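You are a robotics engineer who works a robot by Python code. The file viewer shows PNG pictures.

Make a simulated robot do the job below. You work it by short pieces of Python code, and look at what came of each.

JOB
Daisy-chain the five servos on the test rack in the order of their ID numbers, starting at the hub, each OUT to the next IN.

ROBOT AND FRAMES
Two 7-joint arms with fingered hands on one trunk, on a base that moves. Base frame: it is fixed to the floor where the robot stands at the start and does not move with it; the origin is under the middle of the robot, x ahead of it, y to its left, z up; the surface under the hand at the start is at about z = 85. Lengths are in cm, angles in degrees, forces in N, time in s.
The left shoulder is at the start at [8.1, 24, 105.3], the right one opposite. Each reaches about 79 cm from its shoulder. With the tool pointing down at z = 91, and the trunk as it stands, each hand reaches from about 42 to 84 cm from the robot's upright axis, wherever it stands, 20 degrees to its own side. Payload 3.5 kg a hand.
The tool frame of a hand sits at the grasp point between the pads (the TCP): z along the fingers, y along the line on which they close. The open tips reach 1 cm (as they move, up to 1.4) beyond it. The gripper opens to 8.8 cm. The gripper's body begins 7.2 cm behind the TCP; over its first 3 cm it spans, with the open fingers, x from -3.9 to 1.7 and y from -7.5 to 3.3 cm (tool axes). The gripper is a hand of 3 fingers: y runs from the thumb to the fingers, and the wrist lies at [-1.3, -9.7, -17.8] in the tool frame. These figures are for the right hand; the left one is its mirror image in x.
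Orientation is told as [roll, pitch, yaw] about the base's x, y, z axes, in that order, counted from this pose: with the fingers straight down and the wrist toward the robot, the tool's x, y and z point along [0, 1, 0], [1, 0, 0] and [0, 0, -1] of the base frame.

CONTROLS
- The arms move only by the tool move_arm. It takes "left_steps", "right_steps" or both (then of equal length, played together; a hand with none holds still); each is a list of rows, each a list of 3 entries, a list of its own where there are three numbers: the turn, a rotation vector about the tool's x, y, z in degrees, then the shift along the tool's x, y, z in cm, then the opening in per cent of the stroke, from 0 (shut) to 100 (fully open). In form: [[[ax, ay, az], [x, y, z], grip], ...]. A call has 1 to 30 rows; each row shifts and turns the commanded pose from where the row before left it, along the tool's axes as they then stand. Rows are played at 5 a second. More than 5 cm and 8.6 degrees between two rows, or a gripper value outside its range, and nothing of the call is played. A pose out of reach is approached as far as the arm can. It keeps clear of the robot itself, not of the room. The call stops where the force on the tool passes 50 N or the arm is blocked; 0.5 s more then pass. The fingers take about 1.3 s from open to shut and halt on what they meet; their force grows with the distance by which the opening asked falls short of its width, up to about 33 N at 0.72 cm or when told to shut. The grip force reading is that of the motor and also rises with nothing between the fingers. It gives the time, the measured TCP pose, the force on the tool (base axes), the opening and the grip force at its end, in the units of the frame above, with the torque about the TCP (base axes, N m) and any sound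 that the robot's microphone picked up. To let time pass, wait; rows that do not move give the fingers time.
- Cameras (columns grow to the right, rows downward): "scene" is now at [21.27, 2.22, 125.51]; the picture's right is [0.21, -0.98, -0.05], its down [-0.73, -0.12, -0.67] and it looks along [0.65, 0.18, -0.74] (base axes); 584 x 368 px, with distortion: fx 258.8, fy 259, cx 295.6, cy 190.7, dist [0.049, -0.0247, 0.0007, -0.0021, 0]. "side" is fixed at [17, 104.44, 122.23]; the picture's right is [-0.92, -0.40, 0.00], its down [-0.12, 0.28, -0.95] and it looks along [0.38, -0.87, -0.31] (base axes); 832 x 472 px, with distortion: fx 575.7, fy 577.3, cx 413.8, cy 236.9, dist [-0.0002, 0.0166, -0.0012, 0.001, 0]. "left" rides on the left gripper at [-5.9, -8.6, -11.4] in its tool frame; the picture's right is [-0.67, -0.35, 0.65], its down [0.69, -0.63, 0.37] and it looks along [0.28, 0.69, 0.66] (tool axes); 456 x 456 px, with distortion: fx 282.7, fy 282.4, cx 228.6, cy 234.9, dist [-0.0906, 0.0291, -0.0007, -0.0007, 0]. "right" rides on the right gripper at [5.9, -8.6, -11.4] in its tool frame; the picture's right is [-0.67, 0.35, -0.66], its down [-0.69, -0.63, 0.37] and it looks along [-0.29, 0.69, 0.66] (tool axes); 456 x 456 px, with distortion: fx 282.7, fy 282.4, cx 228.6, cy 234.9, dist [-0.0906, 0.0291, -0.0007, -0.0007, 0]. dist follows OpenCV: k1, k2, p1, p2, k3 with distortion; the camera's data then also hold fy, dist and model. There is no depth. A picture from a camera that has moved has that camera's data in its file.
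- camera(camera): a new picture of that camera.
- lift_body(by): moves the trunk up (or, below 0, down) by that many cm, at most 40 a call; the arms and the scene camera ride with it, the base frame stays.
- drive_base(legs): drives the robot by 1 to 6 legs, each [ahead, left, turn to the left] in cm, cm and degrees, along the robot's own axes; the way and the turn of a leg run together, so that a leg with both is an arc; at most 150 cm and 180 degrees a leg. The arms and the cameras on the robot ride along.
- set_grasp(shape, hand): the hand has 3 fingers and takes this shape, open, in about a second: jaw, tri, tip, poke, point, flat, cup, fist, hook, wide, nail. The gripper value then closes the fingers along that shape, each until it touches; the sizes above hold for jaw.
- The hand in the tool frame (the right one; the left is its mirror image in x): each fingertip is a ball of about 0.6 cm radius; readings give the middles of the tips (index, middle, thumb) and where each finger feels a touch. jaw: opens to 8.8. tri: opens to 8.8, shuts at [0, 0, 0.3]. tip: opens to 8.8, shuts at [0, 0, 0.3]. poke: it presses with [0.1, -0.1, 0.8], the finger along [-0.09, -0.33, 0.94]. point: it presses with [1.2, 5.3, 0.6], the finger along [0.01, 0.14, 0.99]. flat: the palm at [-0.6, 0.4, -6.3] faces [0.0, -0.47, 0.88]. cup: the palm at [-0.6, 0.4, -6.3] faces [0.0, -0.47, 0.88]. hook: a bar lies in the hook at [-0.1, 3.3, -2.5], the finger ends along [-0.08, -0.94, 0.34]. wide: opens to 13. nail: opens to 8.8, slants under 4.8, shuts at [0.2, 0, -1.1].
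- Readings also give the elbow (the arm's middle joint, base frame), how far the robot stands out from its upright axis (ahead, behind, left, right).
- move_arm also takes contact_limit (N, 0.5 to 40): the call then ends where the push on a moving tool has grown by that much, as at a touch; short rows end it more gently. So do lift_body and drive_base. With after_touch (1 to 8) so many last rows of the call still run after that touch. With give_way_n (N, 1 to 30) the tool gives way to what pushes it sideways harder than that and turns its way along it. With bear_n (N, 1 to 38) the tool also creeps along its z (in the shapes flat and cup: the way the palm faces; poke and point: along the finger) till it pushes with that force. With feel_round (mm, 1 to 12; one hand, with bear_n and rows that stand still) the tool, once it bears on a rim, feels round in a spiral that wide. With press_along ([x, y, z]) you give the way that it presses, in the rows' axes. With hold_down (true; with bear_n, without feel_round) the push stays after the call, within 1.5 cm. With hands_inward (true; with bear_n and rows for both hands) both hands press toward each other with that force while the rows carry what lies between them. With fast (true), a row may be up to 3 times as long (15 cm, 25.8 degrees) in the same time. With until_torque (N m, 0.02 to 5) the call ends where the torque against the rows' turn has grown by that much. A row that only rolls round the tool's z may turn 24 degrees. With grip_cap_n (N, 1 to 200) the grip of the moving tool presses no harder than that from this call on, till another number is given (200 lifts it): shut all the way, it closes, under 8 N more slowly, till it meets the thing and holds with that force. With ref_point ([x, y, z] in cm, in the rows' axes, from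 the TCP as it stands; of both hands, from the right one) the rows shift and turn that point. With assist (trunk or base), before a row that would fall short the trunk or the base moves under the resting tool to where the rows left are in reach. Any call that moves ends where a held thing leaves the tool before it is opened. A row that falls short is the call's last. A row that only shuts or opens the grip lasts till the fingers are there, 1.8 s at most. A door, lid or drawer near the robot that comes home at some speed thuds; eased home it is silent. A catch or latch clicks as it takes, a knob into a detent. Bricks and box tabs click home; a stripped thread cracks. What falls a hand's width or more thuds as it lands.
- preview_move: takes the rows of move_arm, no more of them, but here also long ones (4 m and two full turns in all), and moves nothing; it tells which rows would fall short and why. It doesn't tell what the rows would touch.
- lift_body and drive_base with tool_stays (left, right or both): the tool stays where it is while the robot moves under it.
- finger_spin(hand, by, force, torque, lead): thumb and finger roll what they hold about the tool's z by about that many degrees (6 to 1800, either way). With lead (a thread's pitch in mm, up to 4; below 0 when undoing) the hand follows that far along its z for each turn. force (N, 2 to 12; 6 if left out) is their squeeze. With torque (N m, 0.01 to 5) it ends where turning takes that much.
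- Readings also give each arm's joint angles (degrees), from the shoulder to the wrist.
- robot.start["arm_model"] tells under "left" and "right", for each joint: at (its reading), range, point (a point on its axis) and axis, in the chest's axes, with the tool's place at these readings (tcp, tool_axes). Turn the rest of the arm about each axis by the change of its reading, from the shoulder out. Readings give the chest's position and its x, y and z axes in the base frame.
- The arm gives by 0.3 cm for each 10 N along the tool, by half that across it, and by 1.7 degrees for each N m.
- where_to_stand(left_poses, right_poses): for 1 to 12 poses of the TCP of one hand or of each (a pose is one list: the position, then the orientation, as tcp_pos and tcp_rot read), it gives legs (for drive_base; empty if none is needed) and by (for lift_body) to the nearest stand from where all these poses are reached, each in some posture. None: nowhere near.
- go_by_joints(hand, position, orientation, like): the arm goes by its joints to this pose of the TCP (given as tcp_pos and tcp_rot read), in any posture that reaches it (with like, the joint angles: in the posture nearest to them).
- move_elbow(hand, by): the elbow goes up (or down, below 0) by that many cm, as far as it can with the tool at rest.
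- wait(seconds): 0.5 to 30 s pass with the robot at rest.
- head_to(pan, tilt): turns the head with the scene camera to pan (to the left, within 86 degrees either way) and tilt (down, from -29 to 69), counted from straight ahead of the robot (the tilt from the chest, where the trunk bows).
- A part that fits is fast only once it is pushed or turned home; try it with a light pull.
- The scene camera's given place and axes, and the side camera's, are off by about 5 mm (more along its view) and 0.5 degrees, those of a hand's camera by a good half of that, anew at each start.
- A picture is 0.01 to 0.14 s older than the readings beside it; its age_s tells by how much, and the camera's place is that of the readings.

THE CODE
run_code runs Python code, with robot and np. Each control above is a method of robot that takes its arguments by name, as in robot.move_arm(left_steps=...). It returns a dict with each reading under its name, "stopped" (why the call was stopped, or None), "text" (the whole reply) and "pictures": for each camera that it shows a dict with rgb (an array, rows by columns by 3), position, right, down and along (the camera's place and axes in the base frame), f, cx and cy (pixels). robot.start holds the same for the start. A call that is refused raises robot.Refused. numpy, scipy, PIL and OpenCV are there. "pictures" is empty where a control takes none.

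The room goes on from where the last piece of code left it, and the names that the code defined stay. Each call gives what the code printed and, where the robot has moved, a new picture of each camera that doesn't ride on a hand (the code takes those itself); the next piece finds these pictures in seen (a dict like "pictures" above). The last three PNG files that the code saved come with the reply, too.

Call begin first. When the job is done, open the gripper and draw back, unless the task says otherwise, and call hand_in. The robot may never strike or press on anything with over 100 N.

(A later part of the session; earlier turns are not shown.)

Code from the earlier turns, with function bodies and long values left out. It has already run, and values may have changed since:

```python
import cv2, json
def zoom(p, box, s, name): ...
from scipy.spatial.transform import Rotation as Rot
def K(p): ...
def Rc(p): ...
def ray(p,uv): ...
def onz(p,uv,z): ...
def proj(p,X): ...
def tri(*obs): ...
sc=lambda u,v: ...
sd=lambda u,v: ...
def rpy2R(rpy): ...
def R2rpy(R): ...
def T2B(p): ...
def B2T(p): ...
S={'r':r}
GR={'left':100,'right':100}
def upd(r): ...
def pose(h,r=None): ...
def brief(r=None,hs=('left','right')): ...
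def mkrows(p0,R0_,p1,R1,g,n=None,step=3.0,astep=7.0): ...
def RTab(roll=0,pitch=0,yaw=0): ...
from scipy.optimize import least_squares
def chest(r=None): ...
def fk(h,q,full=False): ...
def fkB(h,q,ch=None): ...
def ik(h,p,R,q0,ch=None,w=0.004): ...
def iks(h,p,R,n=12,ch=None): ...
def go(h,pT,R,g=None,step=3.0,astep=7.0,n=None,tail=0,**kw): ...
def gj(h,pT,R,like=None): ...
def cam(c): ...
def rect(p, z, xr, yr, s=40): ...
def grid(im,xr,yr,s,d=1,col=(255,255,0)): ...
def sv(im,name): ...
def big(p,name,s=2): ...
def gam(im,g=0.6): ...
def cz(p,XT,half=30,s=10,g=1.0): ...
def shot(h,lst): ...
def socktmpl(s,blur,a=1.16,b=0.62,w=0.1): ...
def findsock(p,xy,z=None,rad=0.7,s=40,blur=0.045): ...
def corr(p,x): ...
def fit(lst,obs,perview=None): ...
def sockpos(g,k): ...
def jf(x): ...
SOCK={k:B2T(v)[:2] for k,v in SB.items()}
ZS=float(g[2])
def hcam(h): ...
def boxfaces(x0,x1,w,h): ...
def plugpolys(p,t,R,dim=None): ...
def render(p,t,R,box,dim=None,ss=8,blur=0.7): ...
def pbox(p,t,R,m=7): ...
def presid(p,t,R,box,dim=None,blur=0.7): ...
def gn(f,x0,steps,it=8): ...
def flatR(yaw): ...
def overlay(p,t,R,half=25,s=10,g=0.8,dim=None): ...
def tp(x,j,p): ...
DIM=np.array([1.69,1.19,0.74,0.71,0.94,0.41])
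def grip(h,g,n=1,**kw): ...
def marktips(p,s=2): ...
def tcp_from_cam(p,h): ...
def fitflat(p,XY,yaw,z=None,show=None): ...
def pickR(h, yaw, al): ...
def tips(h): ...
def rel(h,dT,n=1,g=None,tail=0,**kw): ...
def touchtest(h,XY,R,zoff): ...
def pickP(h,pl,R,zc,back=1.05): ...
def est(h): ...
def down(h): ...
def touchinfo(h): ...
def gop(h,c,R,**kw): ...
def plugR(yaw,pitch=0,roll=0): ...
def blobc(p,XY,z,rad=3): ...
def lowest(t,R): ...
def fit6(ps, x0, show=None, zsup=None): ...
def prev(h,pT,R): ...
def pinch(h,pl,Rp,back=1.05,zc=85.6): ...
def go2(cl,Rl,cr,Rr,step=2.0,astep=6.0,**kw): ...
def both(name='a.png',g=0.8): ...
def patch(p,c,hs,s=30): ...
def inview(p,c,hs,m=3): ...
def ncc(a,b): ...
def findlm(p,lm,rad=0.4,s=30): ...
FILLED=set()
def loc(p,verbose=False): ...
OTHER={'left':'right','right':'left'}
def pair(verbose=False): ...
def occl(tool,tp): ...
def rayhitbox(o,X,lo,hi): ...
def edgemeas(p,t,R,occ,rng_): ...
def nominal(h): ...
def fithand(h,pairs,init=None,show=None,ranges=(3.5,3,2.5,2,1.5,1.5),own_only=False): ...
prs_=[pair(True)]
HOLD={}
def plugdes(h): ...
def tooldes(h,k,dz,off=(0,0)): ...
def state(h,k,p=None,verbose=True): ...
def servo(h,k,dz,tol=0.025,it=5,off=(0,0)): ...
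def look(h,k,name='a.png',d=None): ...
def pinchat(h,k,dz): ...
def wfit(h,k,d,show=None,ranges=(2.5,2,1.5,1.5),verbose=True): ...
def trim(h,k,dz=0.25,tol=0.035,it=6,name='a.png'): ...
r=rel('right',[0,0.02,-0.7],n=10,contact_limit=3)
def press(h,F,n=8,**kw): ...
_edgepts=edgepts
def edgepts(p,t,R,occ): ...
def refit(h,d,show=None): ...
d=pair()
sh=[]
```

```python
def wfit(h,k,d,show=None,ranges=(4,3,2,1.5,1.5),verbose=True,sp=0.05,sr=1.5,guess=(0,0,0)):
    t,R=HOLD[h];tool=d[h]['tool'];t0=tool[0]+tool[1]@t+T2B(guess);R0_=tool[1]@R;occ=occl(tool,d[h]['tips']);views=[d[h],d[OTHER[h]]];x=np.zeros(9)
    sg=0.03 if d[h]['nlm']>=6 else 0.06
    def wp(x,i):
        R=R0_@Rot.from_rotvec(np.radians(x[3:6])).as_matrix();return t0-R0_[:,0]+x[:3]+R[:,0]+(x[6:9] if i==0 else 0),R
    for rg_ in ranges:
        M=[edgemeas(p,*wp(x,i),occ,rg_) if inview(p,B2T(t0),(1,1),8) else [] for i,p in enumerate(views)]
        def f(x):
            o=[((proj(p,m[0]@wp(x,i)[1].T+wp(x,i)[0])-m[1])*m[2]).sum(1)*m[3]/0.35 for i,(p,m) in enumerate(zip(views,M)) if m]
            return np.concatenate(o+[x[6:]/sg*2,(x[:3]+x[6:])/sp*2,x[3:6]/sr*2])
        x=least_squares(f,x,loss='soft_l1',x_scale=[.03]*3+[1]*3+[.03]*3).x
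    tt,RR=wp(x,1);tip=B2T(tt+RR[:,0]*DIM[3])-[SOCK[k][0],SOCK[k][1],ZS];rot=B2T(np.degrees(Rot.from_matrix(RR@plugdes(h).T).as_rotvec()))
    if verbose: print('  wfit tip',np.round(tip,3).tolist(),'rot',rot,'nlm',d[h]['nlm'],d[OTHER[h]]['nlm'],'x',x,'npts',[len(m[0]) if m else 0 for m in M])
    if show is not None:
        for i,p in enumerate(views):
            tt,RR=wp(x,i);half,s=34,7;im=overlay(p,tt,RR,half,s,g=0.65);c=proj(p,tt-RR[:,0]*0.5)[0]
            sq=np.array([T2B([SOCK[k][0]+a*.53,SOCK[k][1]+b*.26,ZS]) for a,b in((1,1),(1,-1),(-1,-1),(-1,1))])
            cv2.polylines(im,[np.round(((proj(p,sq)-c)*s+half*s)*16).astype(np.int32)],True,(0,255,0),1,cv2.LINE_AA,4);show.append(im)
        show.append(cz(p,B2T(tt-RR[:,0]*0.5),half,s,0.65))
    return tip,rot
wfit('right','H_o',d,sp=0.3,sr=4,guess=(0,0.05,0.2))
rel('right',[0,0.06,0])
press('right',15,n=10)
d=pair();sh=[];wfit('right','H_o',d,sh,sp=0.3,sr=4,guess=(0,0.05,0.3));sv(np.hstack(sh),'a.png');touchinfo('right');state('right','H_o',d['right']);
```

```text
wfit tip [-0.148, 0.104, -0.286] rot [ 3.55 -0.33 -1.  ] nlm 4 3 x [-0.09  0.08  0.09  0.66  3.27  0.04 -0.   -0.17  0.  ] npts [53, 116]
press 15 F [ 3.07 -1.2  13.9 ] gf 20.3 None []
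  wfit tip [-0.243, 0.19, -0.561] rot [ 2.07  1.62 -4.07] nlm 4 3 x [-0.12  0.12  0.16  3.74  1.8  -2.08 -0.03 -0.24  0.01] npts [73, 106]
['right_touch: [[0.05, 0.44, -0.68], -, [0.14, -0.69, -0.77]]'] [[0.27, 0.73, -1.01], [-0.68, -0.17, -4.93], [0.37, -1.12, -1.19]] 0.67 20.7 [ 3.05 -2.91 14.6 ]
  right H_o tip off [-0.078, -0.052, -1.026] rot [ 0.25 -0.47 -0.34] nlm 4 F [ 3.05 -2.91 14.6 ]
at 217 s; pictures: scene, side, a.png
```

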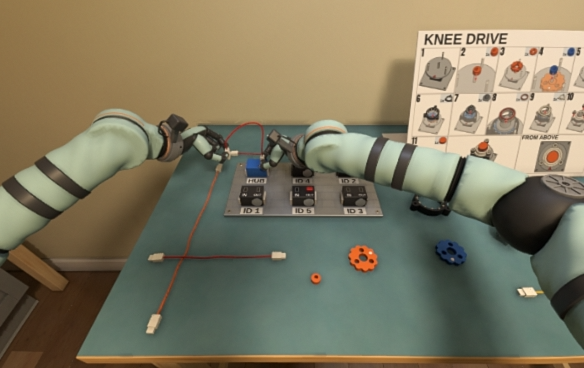

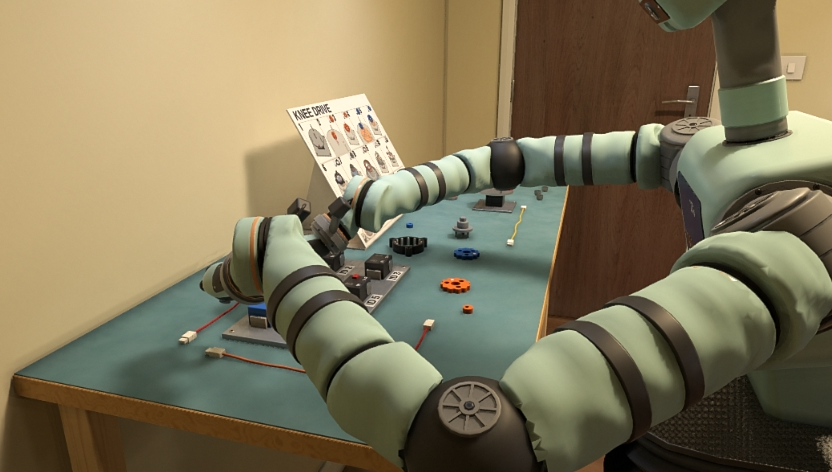

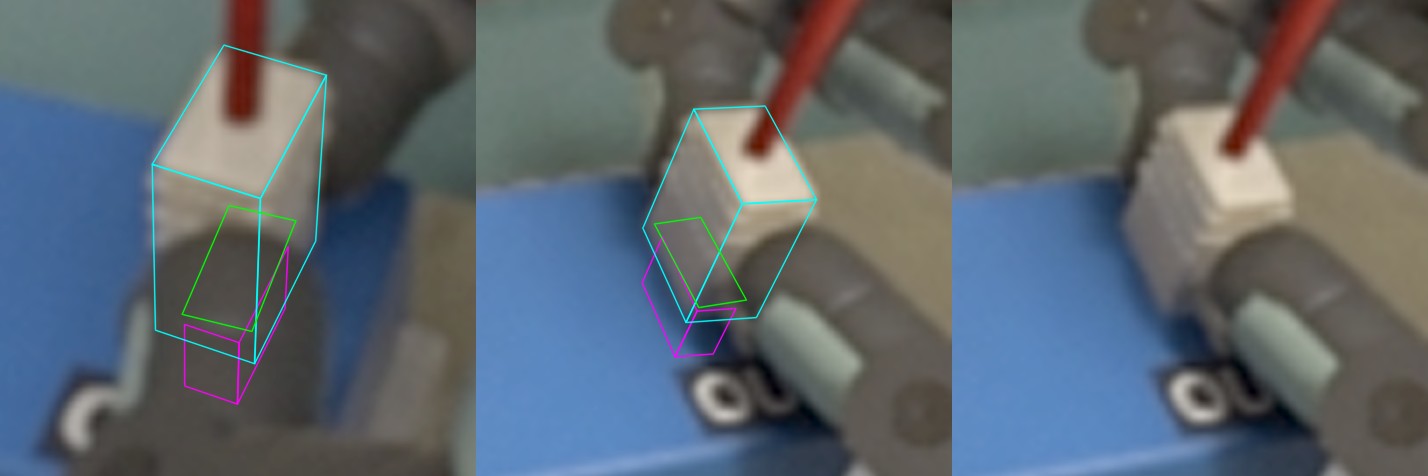

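```python
def depthfit(k,views,z0=-0.6,show=None,occ=(),h='right',verbose=True):
    x=np.array([0,0,z0,0,0,0.]);Rd=plugdes(h)
    def wp(x):
        R=Rd@Rot.from_rotvec(np.radians(x[3:6])).as_matrix();return T2B([SOCK[k][0]+x[0],SOCK[k][1]+x[1],ZS+x[2]])-R[:,0]*DIM[3],R
    for rg_ in (4,3,2,1.5,1.5):
        M=[edgemeas(p,*wp(x),occ,rg_) for p in views]
        f=lambda x:np.concatenate([((proj(p,m[0]@wp(x)[1].T+wp(x)[0])-m[1])*m[2]).sum(1)*m[3]/0.35 for p,m in zip(views,M) if m]+[x[:2]/0.003,x[3:]/0.4])
        x=least_squares(f,x,loss='soft_l1',f_scale=2,x_scale=[.03]*3+[1]*3).x
    if verbose: print('  depth',k,'%.3f'%x[2],x,[p.get('nlm') for p in views])
    if show is not None:
        for p in views:
            tt,RR=wp(x);show+=[overlay(p,tt,RR,30,7,g=0.65),cz(p,B2T(tt-RR[:,0]*0.5),30,7,0.65)]
    return x[2]
sh=[];oc=occl(d['right']['tool'],d['right']['tips'])
depthfit('H_o',[d['left']],-0.75,sh,oc);depthfit('H_o',[d['right']],-0.75,sh,oc)
sv(np.hstack(sh),'a.png');print(S['r']['text'][-700:])
```

```text
depth H_o -0.764 [-0.   -0.   -0.76  0.81  0.75  0.63] [3]
  depth H_o -0.783 [-0.    0.   -0.78  5.89  1.6   0.64] [4]
4.9]
right_force: [3.4, -2.5, 14.6]
right_mean force: [2.88, -1.96, 14.18]
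right_moment: [-0.07, -0.01, 0.05]
right_opening: 0.67
right_gripper_force: 20.7
right_shape: nail
right_fingertips: [[0.27, 0.73, -1.01], [-0.68, -0.17, -4.93], [0.37, -1.12, -1.19]]
right_touch: [[0.05, 0.44, -0.68], -, [0.14, -0.69, -0.77]]
right_joint angles: [94.2, 31.6, -74.5, 70.5, 67.6, -37.7, 102.4]
right_elbow: [43.27, 5.34, 102.84]
trunk travel left (down, up): [-14.3, 31.2]
robot x, y, heading: [-1.17, 27.39, 7.3]
stands out: [73.1, 24.3, 51.0, 33.6]
chest position: [4.36, 27.86, 105.87]
chest axes: [[0.959, 0.1214, -0.2559], [-0.1256, 0.9921, -0.0002], [0.2539, 0.0323, 0.9667]]
head pan, tilt: [0.0, 29.9]
at 217 s; pictures: a.png
```

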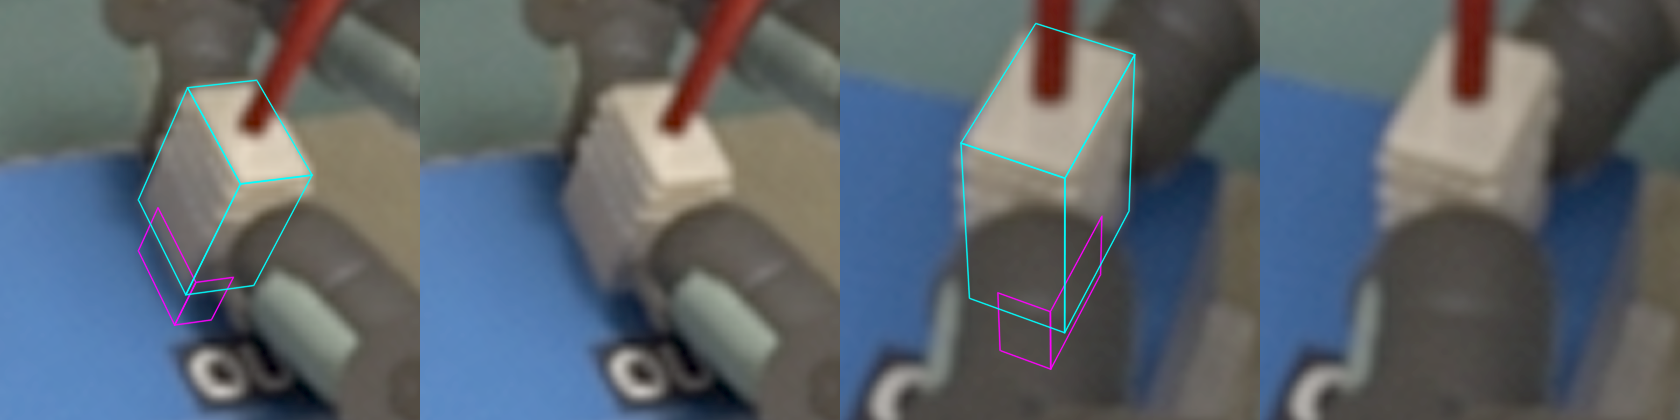

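```python
press('right',19,n=6);d=pair();oc=occl(d['right']['tool'],d['right']['tips']);depthfit('H_o',[d['left']],-0.75,None,oc);touchinfo('right')
for i in range(8):
    r=rel('right',[0,0,0.15],n=1,tail=2);F=B2T(r['right_mean force']);print(F,B2T(pose('right')[0]))
    if F[2]<-2: break
d=pair();sh=[];oc=occl(d['right']['tool'],d['right']['tips']);depthfit('H_o',[d['left']],-0.75,sh,oc);depthfit('H_o',[d['right']],-0.75,sh,oc);sv(np.hstack(sh),'a.png');touchinfo('right')
```

```text
press 19 F [ 3.35 -2.14 18.4 ] gf 19.9 None []
  depth H_o -0.774 [-0.   -0.   -0.77  0.58  1.06  0.5 ] [3]
['right_touch: [[-0.06, 0.51, -0.69], -, [0.25, -0.77, -0.8]]'] [[0.29, 0.81, -1.17], [-0.68, -0.17, -4.93], [0.37, -1.12, -1.19]] 0.73 20.0 [ 3.46 -1.35 19.9 ]
[ 2.69 -1.78 15.25] [71.57 35.85 88.38]
[ 2.19 -2.46 14.11] [71.57 35.85 88.39]
[ 1.14 -2.3  10.22] [71.57 35.85 88.4 ]
[-1.47 -2.98  7.03] [71.58 35.86 88.41]
[-2.74 -2.54  3.73] [71.63 35.78 88.33]
[ 0.   -3.45  2.95] [71.62 35.79 88.36]
[ 0.34 -3.45  0.08] [71.72 35.88 88.46]
[ 0.16 -1.6  -2.52] [71.71 35.85 88.5 ]
  depth H_o -0.789 [-0.   -0.   -0.79 -0.11 -0.92  0.1 ] [3]
  depth H_o -0.715 [-0.    0.   -0.71  2.74 -0.52  1.67] [4]
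['right_touch: [[-0.07, 0.43, -0.74], -, [0.05, -0.75, -0.81]]'] [[0.32, 0.82, -0.97], [-0.68, -0.17, -4.93], [0.2, -1.21, -1.18]] 0.58 19.6 [ 1.06 -2.76 -2.7 ]
at 225 s; pictures: scene, side, a.png
```

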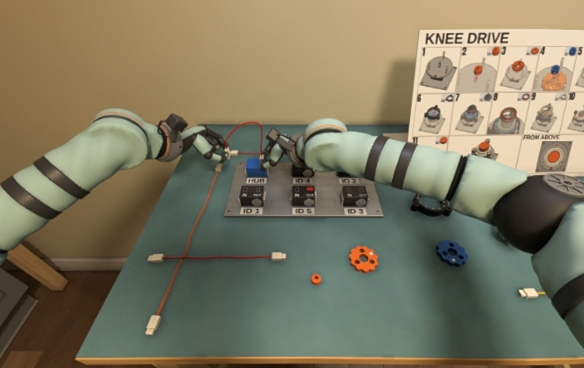

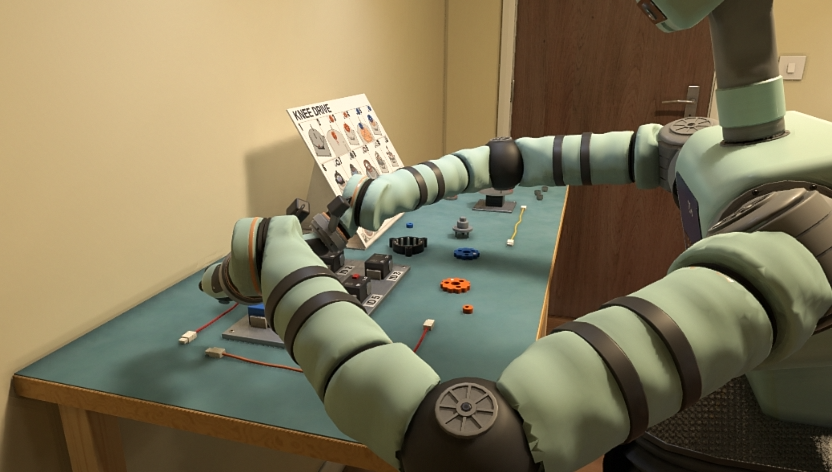

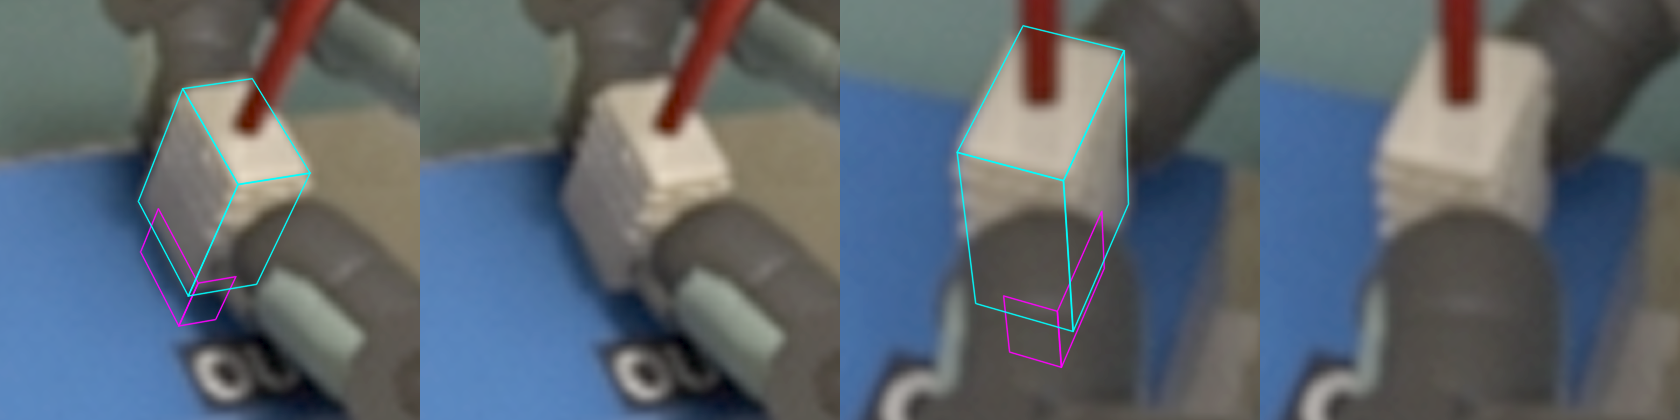

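```python
def release(h,back=5,g=24):
    r=grip(h,g,3);touchinfo(h)
    t,R=pose(h);d=-R[:,2]*back;d=B2T(d);r=rel(h,d,n=4)
    if r['stopped']: print(r['stopped'])
rel('right',[0,-0.08,-0.25],tail=1);print(B2T(S['r']['right_force']))
release('right');FILLED.add('H_o')
cl,Rl=pinchat('left','1_i',2.0)
go2([66,41,93],Rl,[64,29,95],RTab(45))
go2(cl,Rl,[61.5,30.5,92.5],RTab(45))
d=pair(True);sh=[];refit('left',d,sh)
sv(np.hstack(sh),'b.png');sv(cv2.resize(gam(np.hstack([d['left']['rgb'],d['right']['rgb']]),.8),None,fx=2,fy=2,interpolation=cv2.INTER_CUBIC),'a.png')
```

```text
[ 0.38 -1.76  2.4 ]
['right_touch: [-, -, [-0.23, -2.01, -0.53]]'] [[0.2, 1.6, -1.05], [-0.66, -0.32, -4.02], [0.21, -1.7, -1.18]] 2.16 0.0 [-0.32  0.65  1.3 ]
loc 9 [-0.03  0.01  0.01 -0.   -0.06 -0.03] rms px 0.08
loc 11 [-0.01  0.02 -0.01  0.01  0.01 -0.04] rms px 0.06
left in hand: tip [0.93 0.13 0.41] rot vs nominal (about n,w,u) [ 9.25 -1.58 -4.45] pinch in plug [-1.31  0.22  0.2 ] res 0.24 shifts [ 0.01 -0.    0.01]
at 232 s; pictures: scene, side, b.png, a.png
```

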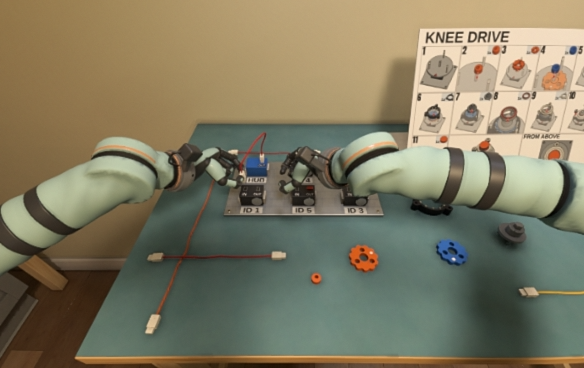

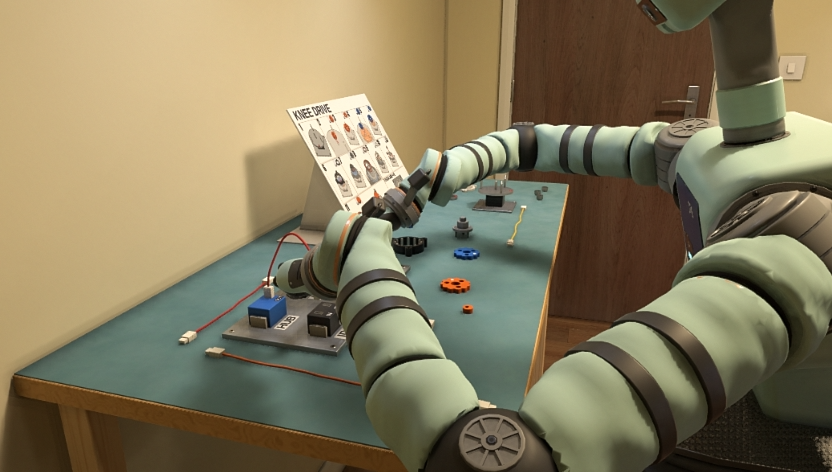

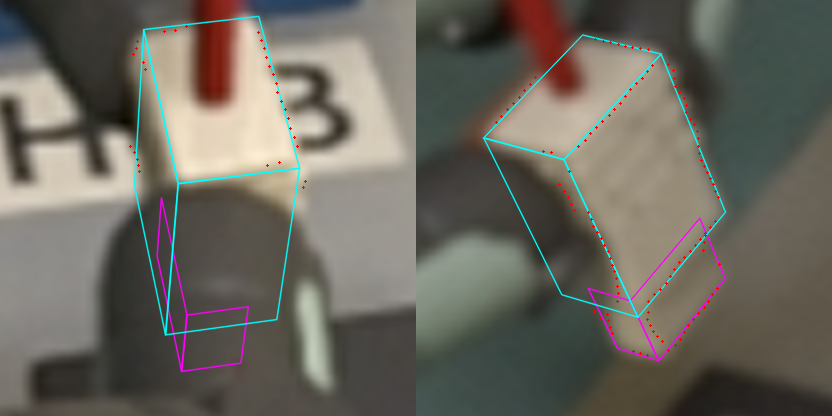

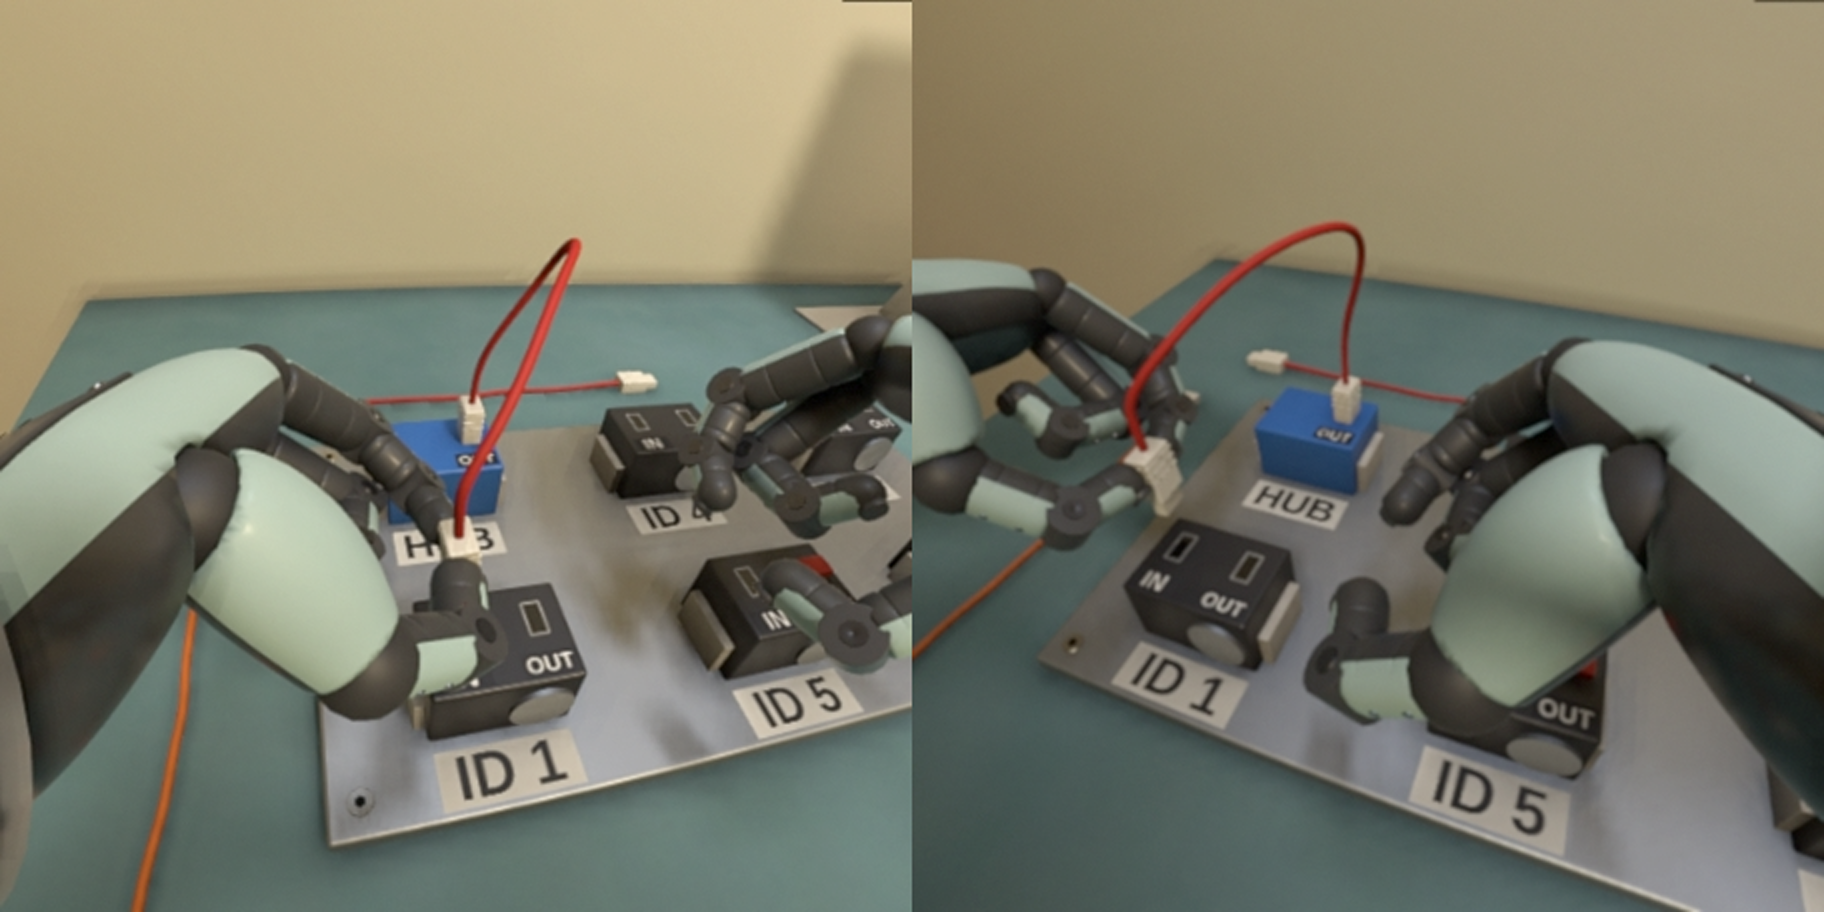

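```python
def movedes(h,k,dz,d=None,off=(0,0)):
    p=d[h] if d else loc(hcam(h));tc,Rc_=tcp_from_cam(p,h);td,Rd=tooldes(h,k,dz,off)
    r=upd(robot.move_arm(**{h+'_steps':mkrows(tc,Rc_,td,Rd,GR[h],step=0.7,astep=3)}))
    if r['stopped']: print(r['stopped'])
HOLD['left']=fithand('left',prs_)
movedes('left','1_i',0.7,d);d1=pair();
gop('right',[63.5,31.5,92],RTab(45));d2=pair();sh=[]
HOLD['left']=fithand('left',[d1,d2],init=HOLD['left'],show=sh,ranges=(2.5,2,1.5,1.5));sv(np.hstack(sh),'b.png')
movedes('left','1_i',0.3,d2)
tip,rot,d=trim('left','1_i',tol=0.045,it=4)
```

```text
left in hand: tip [ 0.93 -0.05  0.34] rot vs nominal (about n,w,u) [ 8.15 -3.18 -1.48] pinch in plug [-1.16  0.13  0.22] res 0.30 shifts [ 0.06 -0.01  0.    0.05 -0.    0.04  0.01 -0.05  0.01]
left in hand: tip [0.76 0.05 0.45] rot vs nominal (about n,w,u) [ 4.72  1.04 -1.82] pinch in plug [-1.2   0.22  0.21] res 0.29 shifts [ 0.    0.    0.01  0.01 -0.    0.  ]
  wfit tip [0.01, -0.092, 0.395] rot [-0.37  0.6   0.42] nlm 9 9 x [ 0.   -0.02 -0.   -0.42  0.4   0.69 -0.    0.01 -0.  ] npts [39, 123]
  wfit tip [-0.069, -0.034, 0.304] rot [-0.64  0.86  0.71] nlm 9 9 x [ 0.   -0.01 -0.   -0.69  0.61  0.92 -0.    0.01 -0.  ] npts [39, 124]
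  wfit tip [-0.05, -0.006, 0.178] rot [ 0.78  0.03 -1.03] nlm 9 9 x [-0.02  0.02 -0.06  1.06 -0.79  0.08 -0.01  0.   -0.01] npts [33, 117]
  wfit tip [-0.042, 0.039, 0.216] rot [ 0.51  0.01 -1.64] nlm 9 9 x [-0.04  0.01 -0.04  1.65 -0.54  0.05 -0.    0.01 -0.  ] npts [33, 123]
at 238 s; pictures: scene, side, b.png, a.png
```

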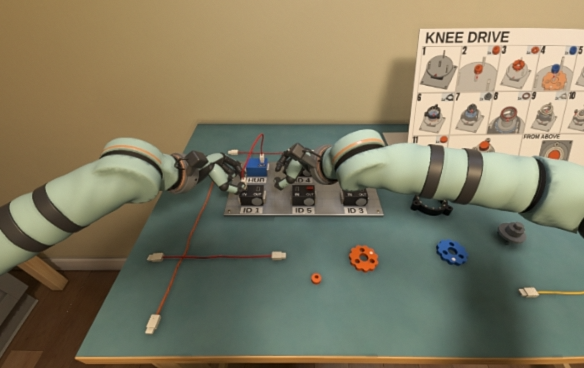

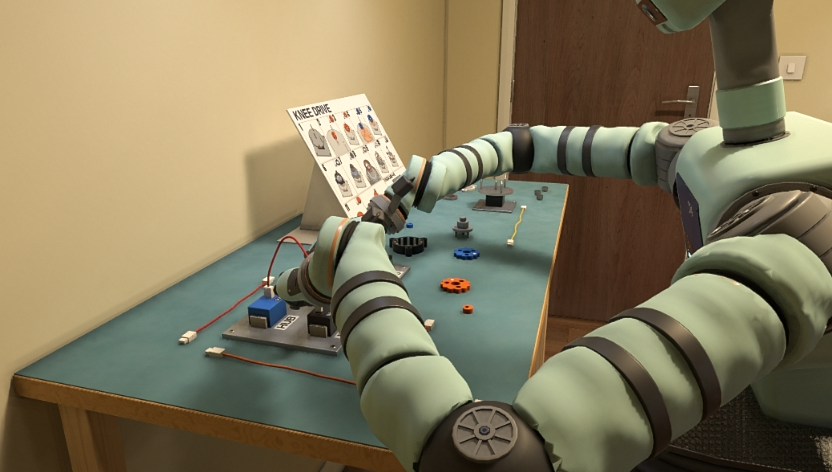

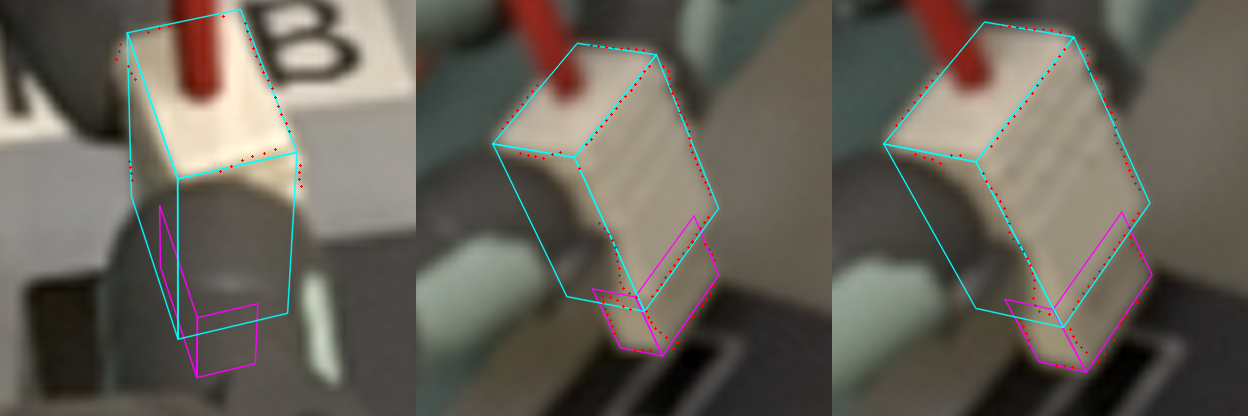

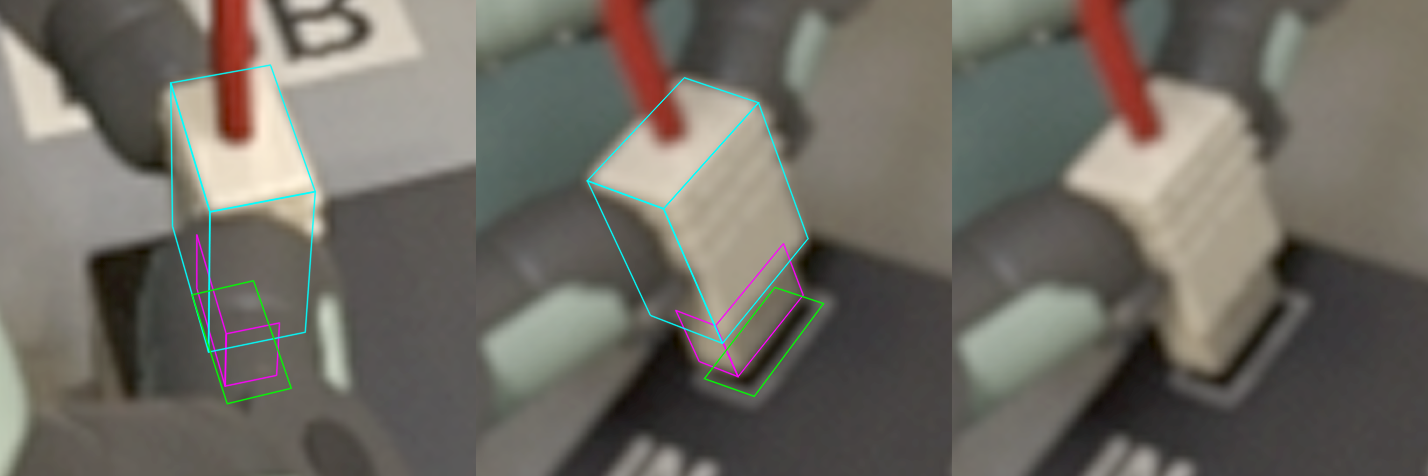

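```python
r=rel('left',[0.02,-0.02,-0.7],n=10,contact_limit=3);print(r['stopped'] is not None,B2T(r['left_force']));touchinfo('left')
d=pair();sh=[];wfit('left','1_i',d,sh);state('left','1_i',d['left'])
press('left',5);d=pair();sh2=[];wfit('left','1_i',d,sh2,sp=0.1,sr=3,guess=(0,0,0.1));state('left','1_i',d['left']);sv(np.vstack([np.hstack(sh),np.hstack(sh2)]),'a.png')
```

```text
True [-0.31  0.75 -0.4 ]
['left_touch: [[-0.27, 0.47, -0.85], -, [-0.23, -0.65, -0.84]]'] [[-0.3, 0.73, -0.99], [0.68, -0.11, -5.0], [-0.33, -1.05, -1.1]] 0.54 19.8 [-0.31  0.75 -0.4 ]
  wfit tip [0.001, 0.056, -0.153] rot [0.5  2.26 2.04] nlm 9 9 x [ 0.    0.06 -0.02 -2.03 -0.52  2.29 -0.02  0.01 -0.  ] npts [54, 102]
  left 1_i tip off [0.058, -0.02, -0.133] rot [-0.02 -0.03  0.01] nlm 9 F [0.45 0.35 0.1 ]
press 5 F [0.21 0.88 4.1 ] gf 22.4 None []
  wfit tip [-0.013, 0.061, -0.177] rot [-0.07  0.37 -0.31] nlm 8 9 x [ 0.    0.04 -0.05  0.31  0.03  0.48 -0.    0.02 -0.  ] npts [38, 106]
  left 1_i tip off [-0.008, 0.02, -0.223] rot [-0.04 -0.11 -0.  ] nlm 8 F [1.01 0.78 4.3 ]
at 243 s; pictures: scene, side, a.png
```

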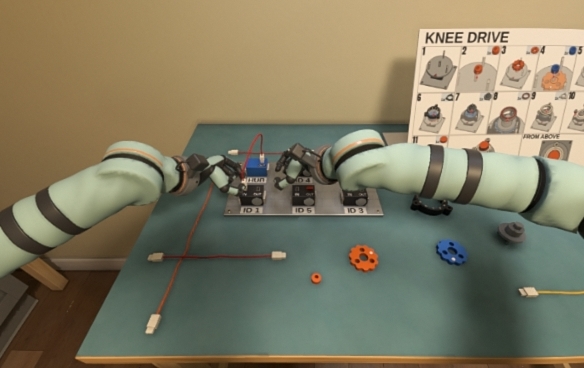

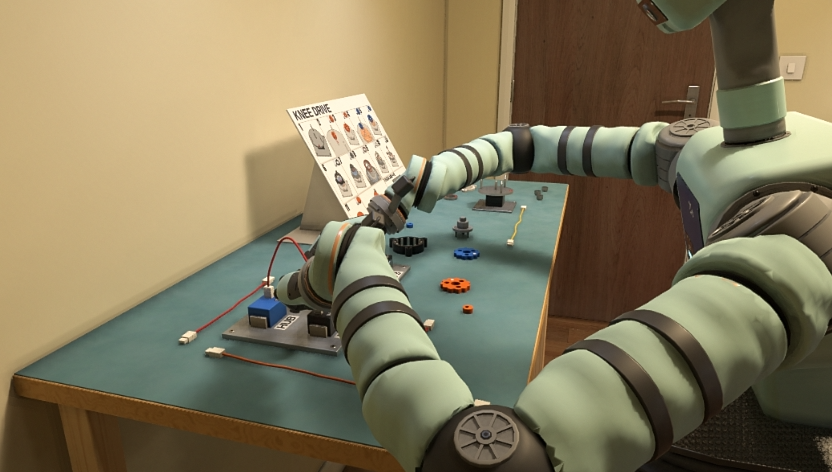

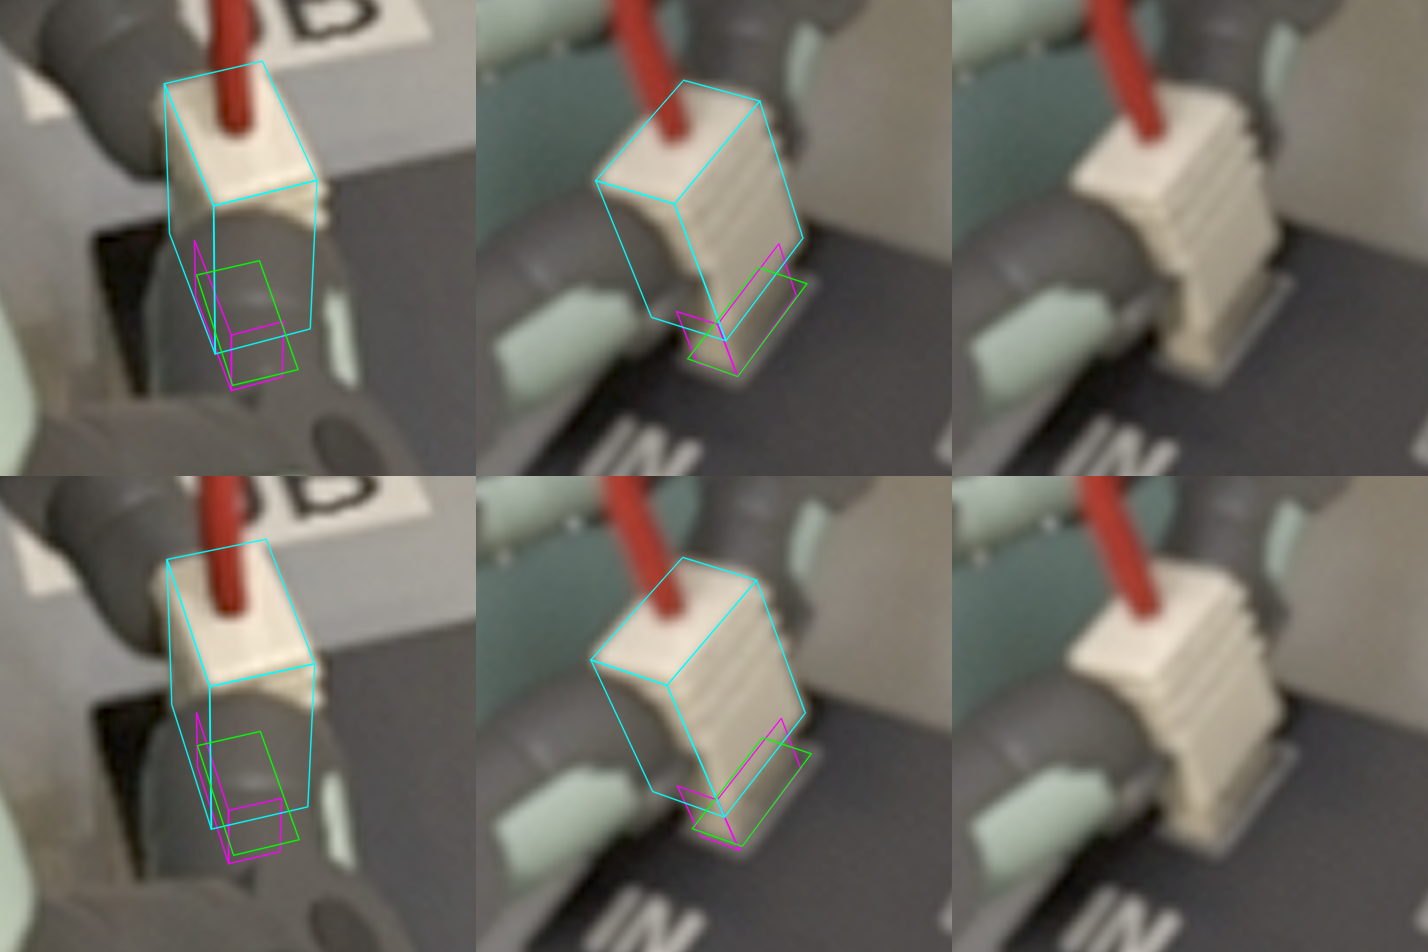

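```python
def dep(h,k,z0,sh=None):
    d=pair();oc=occl(d[h]['tool'],d[h]['tips']);state(h,k,d[h]);return depthfit(k,[d[OTHER[h]],d[h]],z0,sh,oc,h=h)
sh=[];press('left',10,n=8);z=dep('left','1_i',-0.35,sh)
sh2=[];press('left',16,n=10);z=dep('left','1_i',-0.7,sh2);touchinfo('left');sv(np.vstack([np.hstack(sh),np.hstack(sh2)]),'a.png')
```

```text
press 10 F [ 2.49 -1.02 10.8 ] gf 21.8 None []
  left 1_i tip off [0.048, 0.038, -0.314] rot [-0.04 -0.3  -0.1 ] nlm 7 F [ 1.81 -0.84 11.8 ]
  depth 1_i -0.203 [ 0.    0.01 -0.2  -0.2   2.91  1.6 ] [9, 7]
press 16 F [ 1.18  0.55 12.1 ] gf 21.7 None ['heard: snap']
  left 1_i tip off [0.026, 0.063, -1.006] rot [-0.04 -0.37 -0.01] nlm 8 F [ 0.81 -0.   12.8 ]
  depth 1_i -0.723 [-0.    0.   -0.72  0.56  6.33 -0.06] [8, 8]
['left_touch: [[-0.07, 0.45, -0.69], -, [-0.13, -0.86, -0.77]]'] [[-0.3, 0.73, -0.99], [0.75, -0.07, -4.94], [-0.17, -1.17, -1.19]] 0.66 22.5 [ 0.81 -0.   12.8 ]
at 248 s; pictures: scene, side, a.png
```

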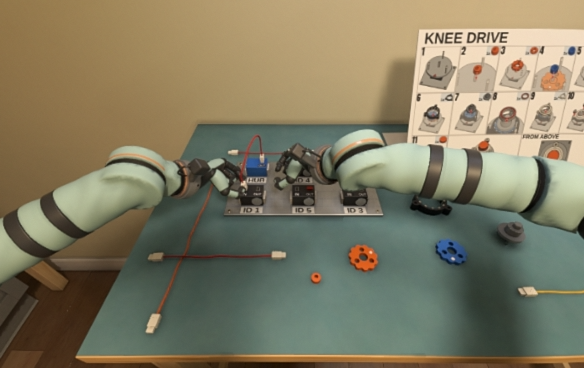

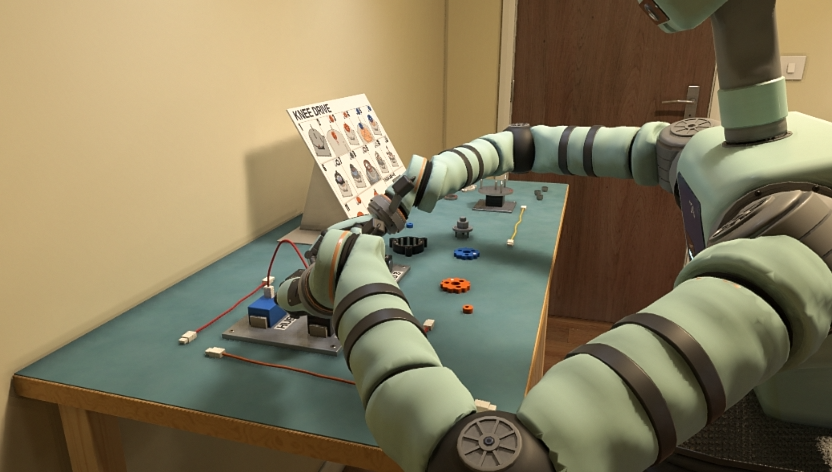

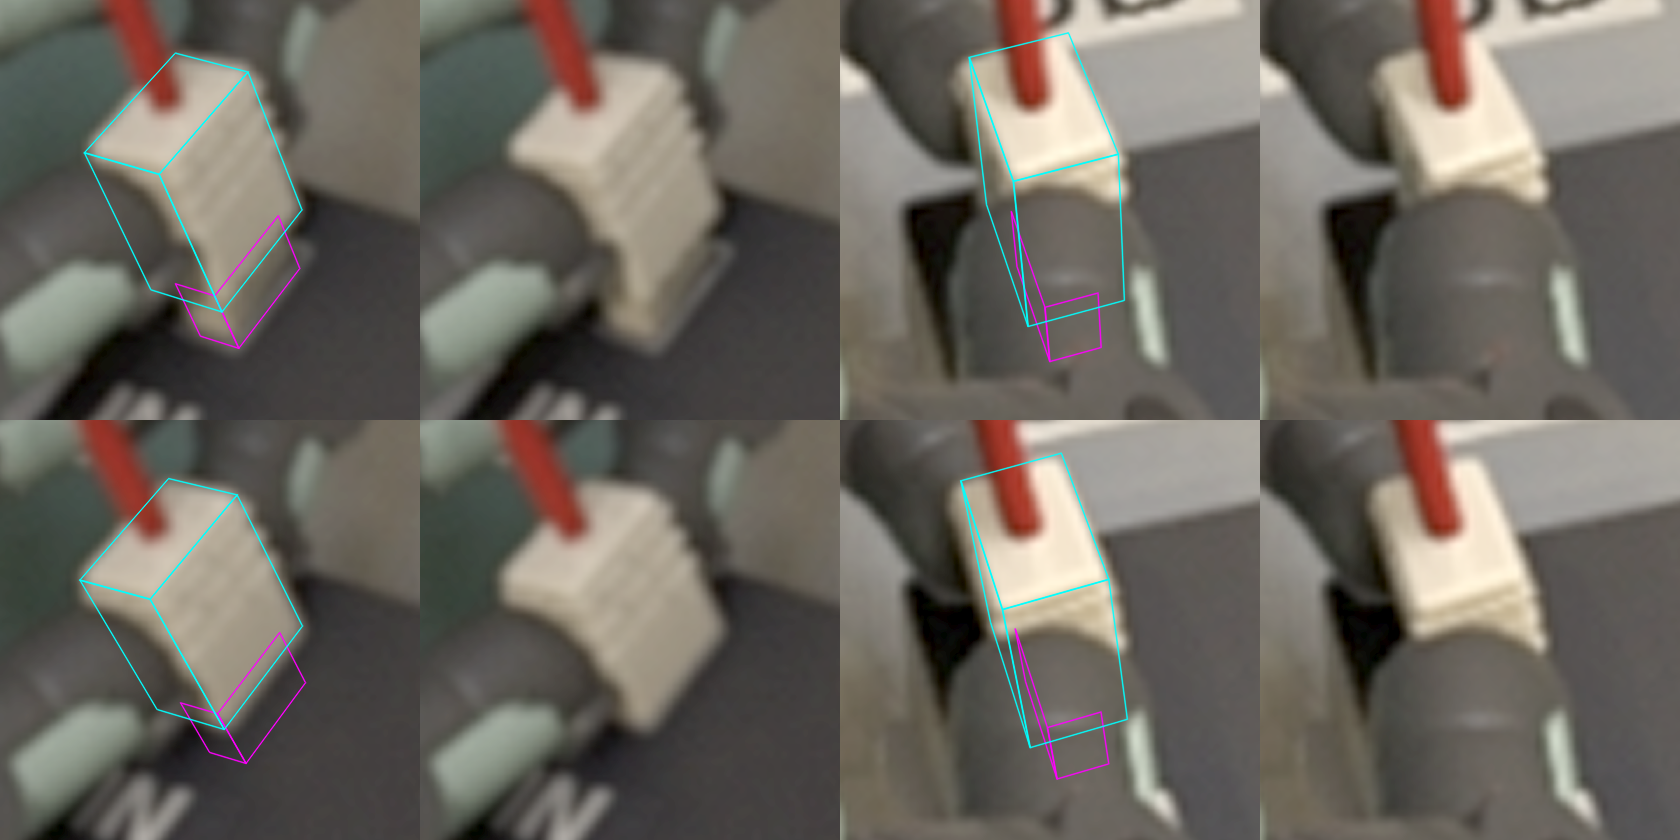

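```python
def upd(r):
    S['r']=r
    for l in r['text'].split('\n'):
        if l.startswith('heard'): print('   [%s s] %s'%(r['clock'],l))
    return r
def easeoff(h,pull=-2):
    F=B2T(S['r'].get(h+'_mean force',S['r'][h+'_force']))
    for i in range(9):
        dz=np.clip((F[2]-pull+0.7)*0.035,0.08,0.4);dxy=np.clip(F[:2]*0.015,-.06,.06)
        r=rel(h,[dxy[0],dxy[1],dz],n=1,tail=2);F=B2T(r[h+'_mean force']);print('   ease',F)
        if F[2]<pull: break
    rel(h,[0,0,-0.12],tail=1)
rel('left',[0.02,-0.08,0]);press('left',18,n=8);dep('left','1_i',-0.75)
easeoff('left');release('left');FILLED.add('1_i')
go2([63,45,94],RTab(-45),[64,30,93],RTab(45))
d=pair(True);sh=[];sh2=[]
depthfit('1_i',[d['left'],d['right']],-0.75,sh,h='left');depthfit('H_o',[d['left'],d['right']],-0.75,sh2);sv(np.vstack([np.hstack(sh),np.hstack(sh2)]),'a.png')
```

```text
press 18 F [ 1.16  2.77 16.9 ] gf 22.0 None []
  left 1_i tip off [0.02, 0.04, -1.096] rot [-0.01 -0.53 -0.02] nlm 8 F [ 1.24  2.56 16.3 ]
  depth 1_i -0.752 [-0.    0.   -0.75  0.09  4.19 -0.26] [8, 8]
   ease [0.2  0.66 9.61]
   ease [-0.17  0.48  1.98]
   ease [ 0.41 -0.94  2.41]
   ease [-0.38 -0.45 -1.15]
   ease [ 0.14 -0.05 -2.18]
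[] [[-0.21, 1.76, -0.97], [0.68, -0.28, -4.01], [-0.08, -1.7, -1.16]] 2.17 0.0 [-0.21 -0.07  0.1 ]
loc 10 [ 0.11 -0.01 -0.02 -0.05  0.04  0.03] rms px 0.05
loc 9 [-0.12 -0.09  0.01 -0.04  0.01 -0.05] rms px 0.07
  depth 1_i -0.751 [-0.    0.   -0.75 -2.89 -0.59  1.14] [10, 9]
  depth H_o -0.784 [-0.    0.   -0.78  0.74  0.23  0.87] [10, 9]
at 261 s; pictures: scene, side, a.png
```

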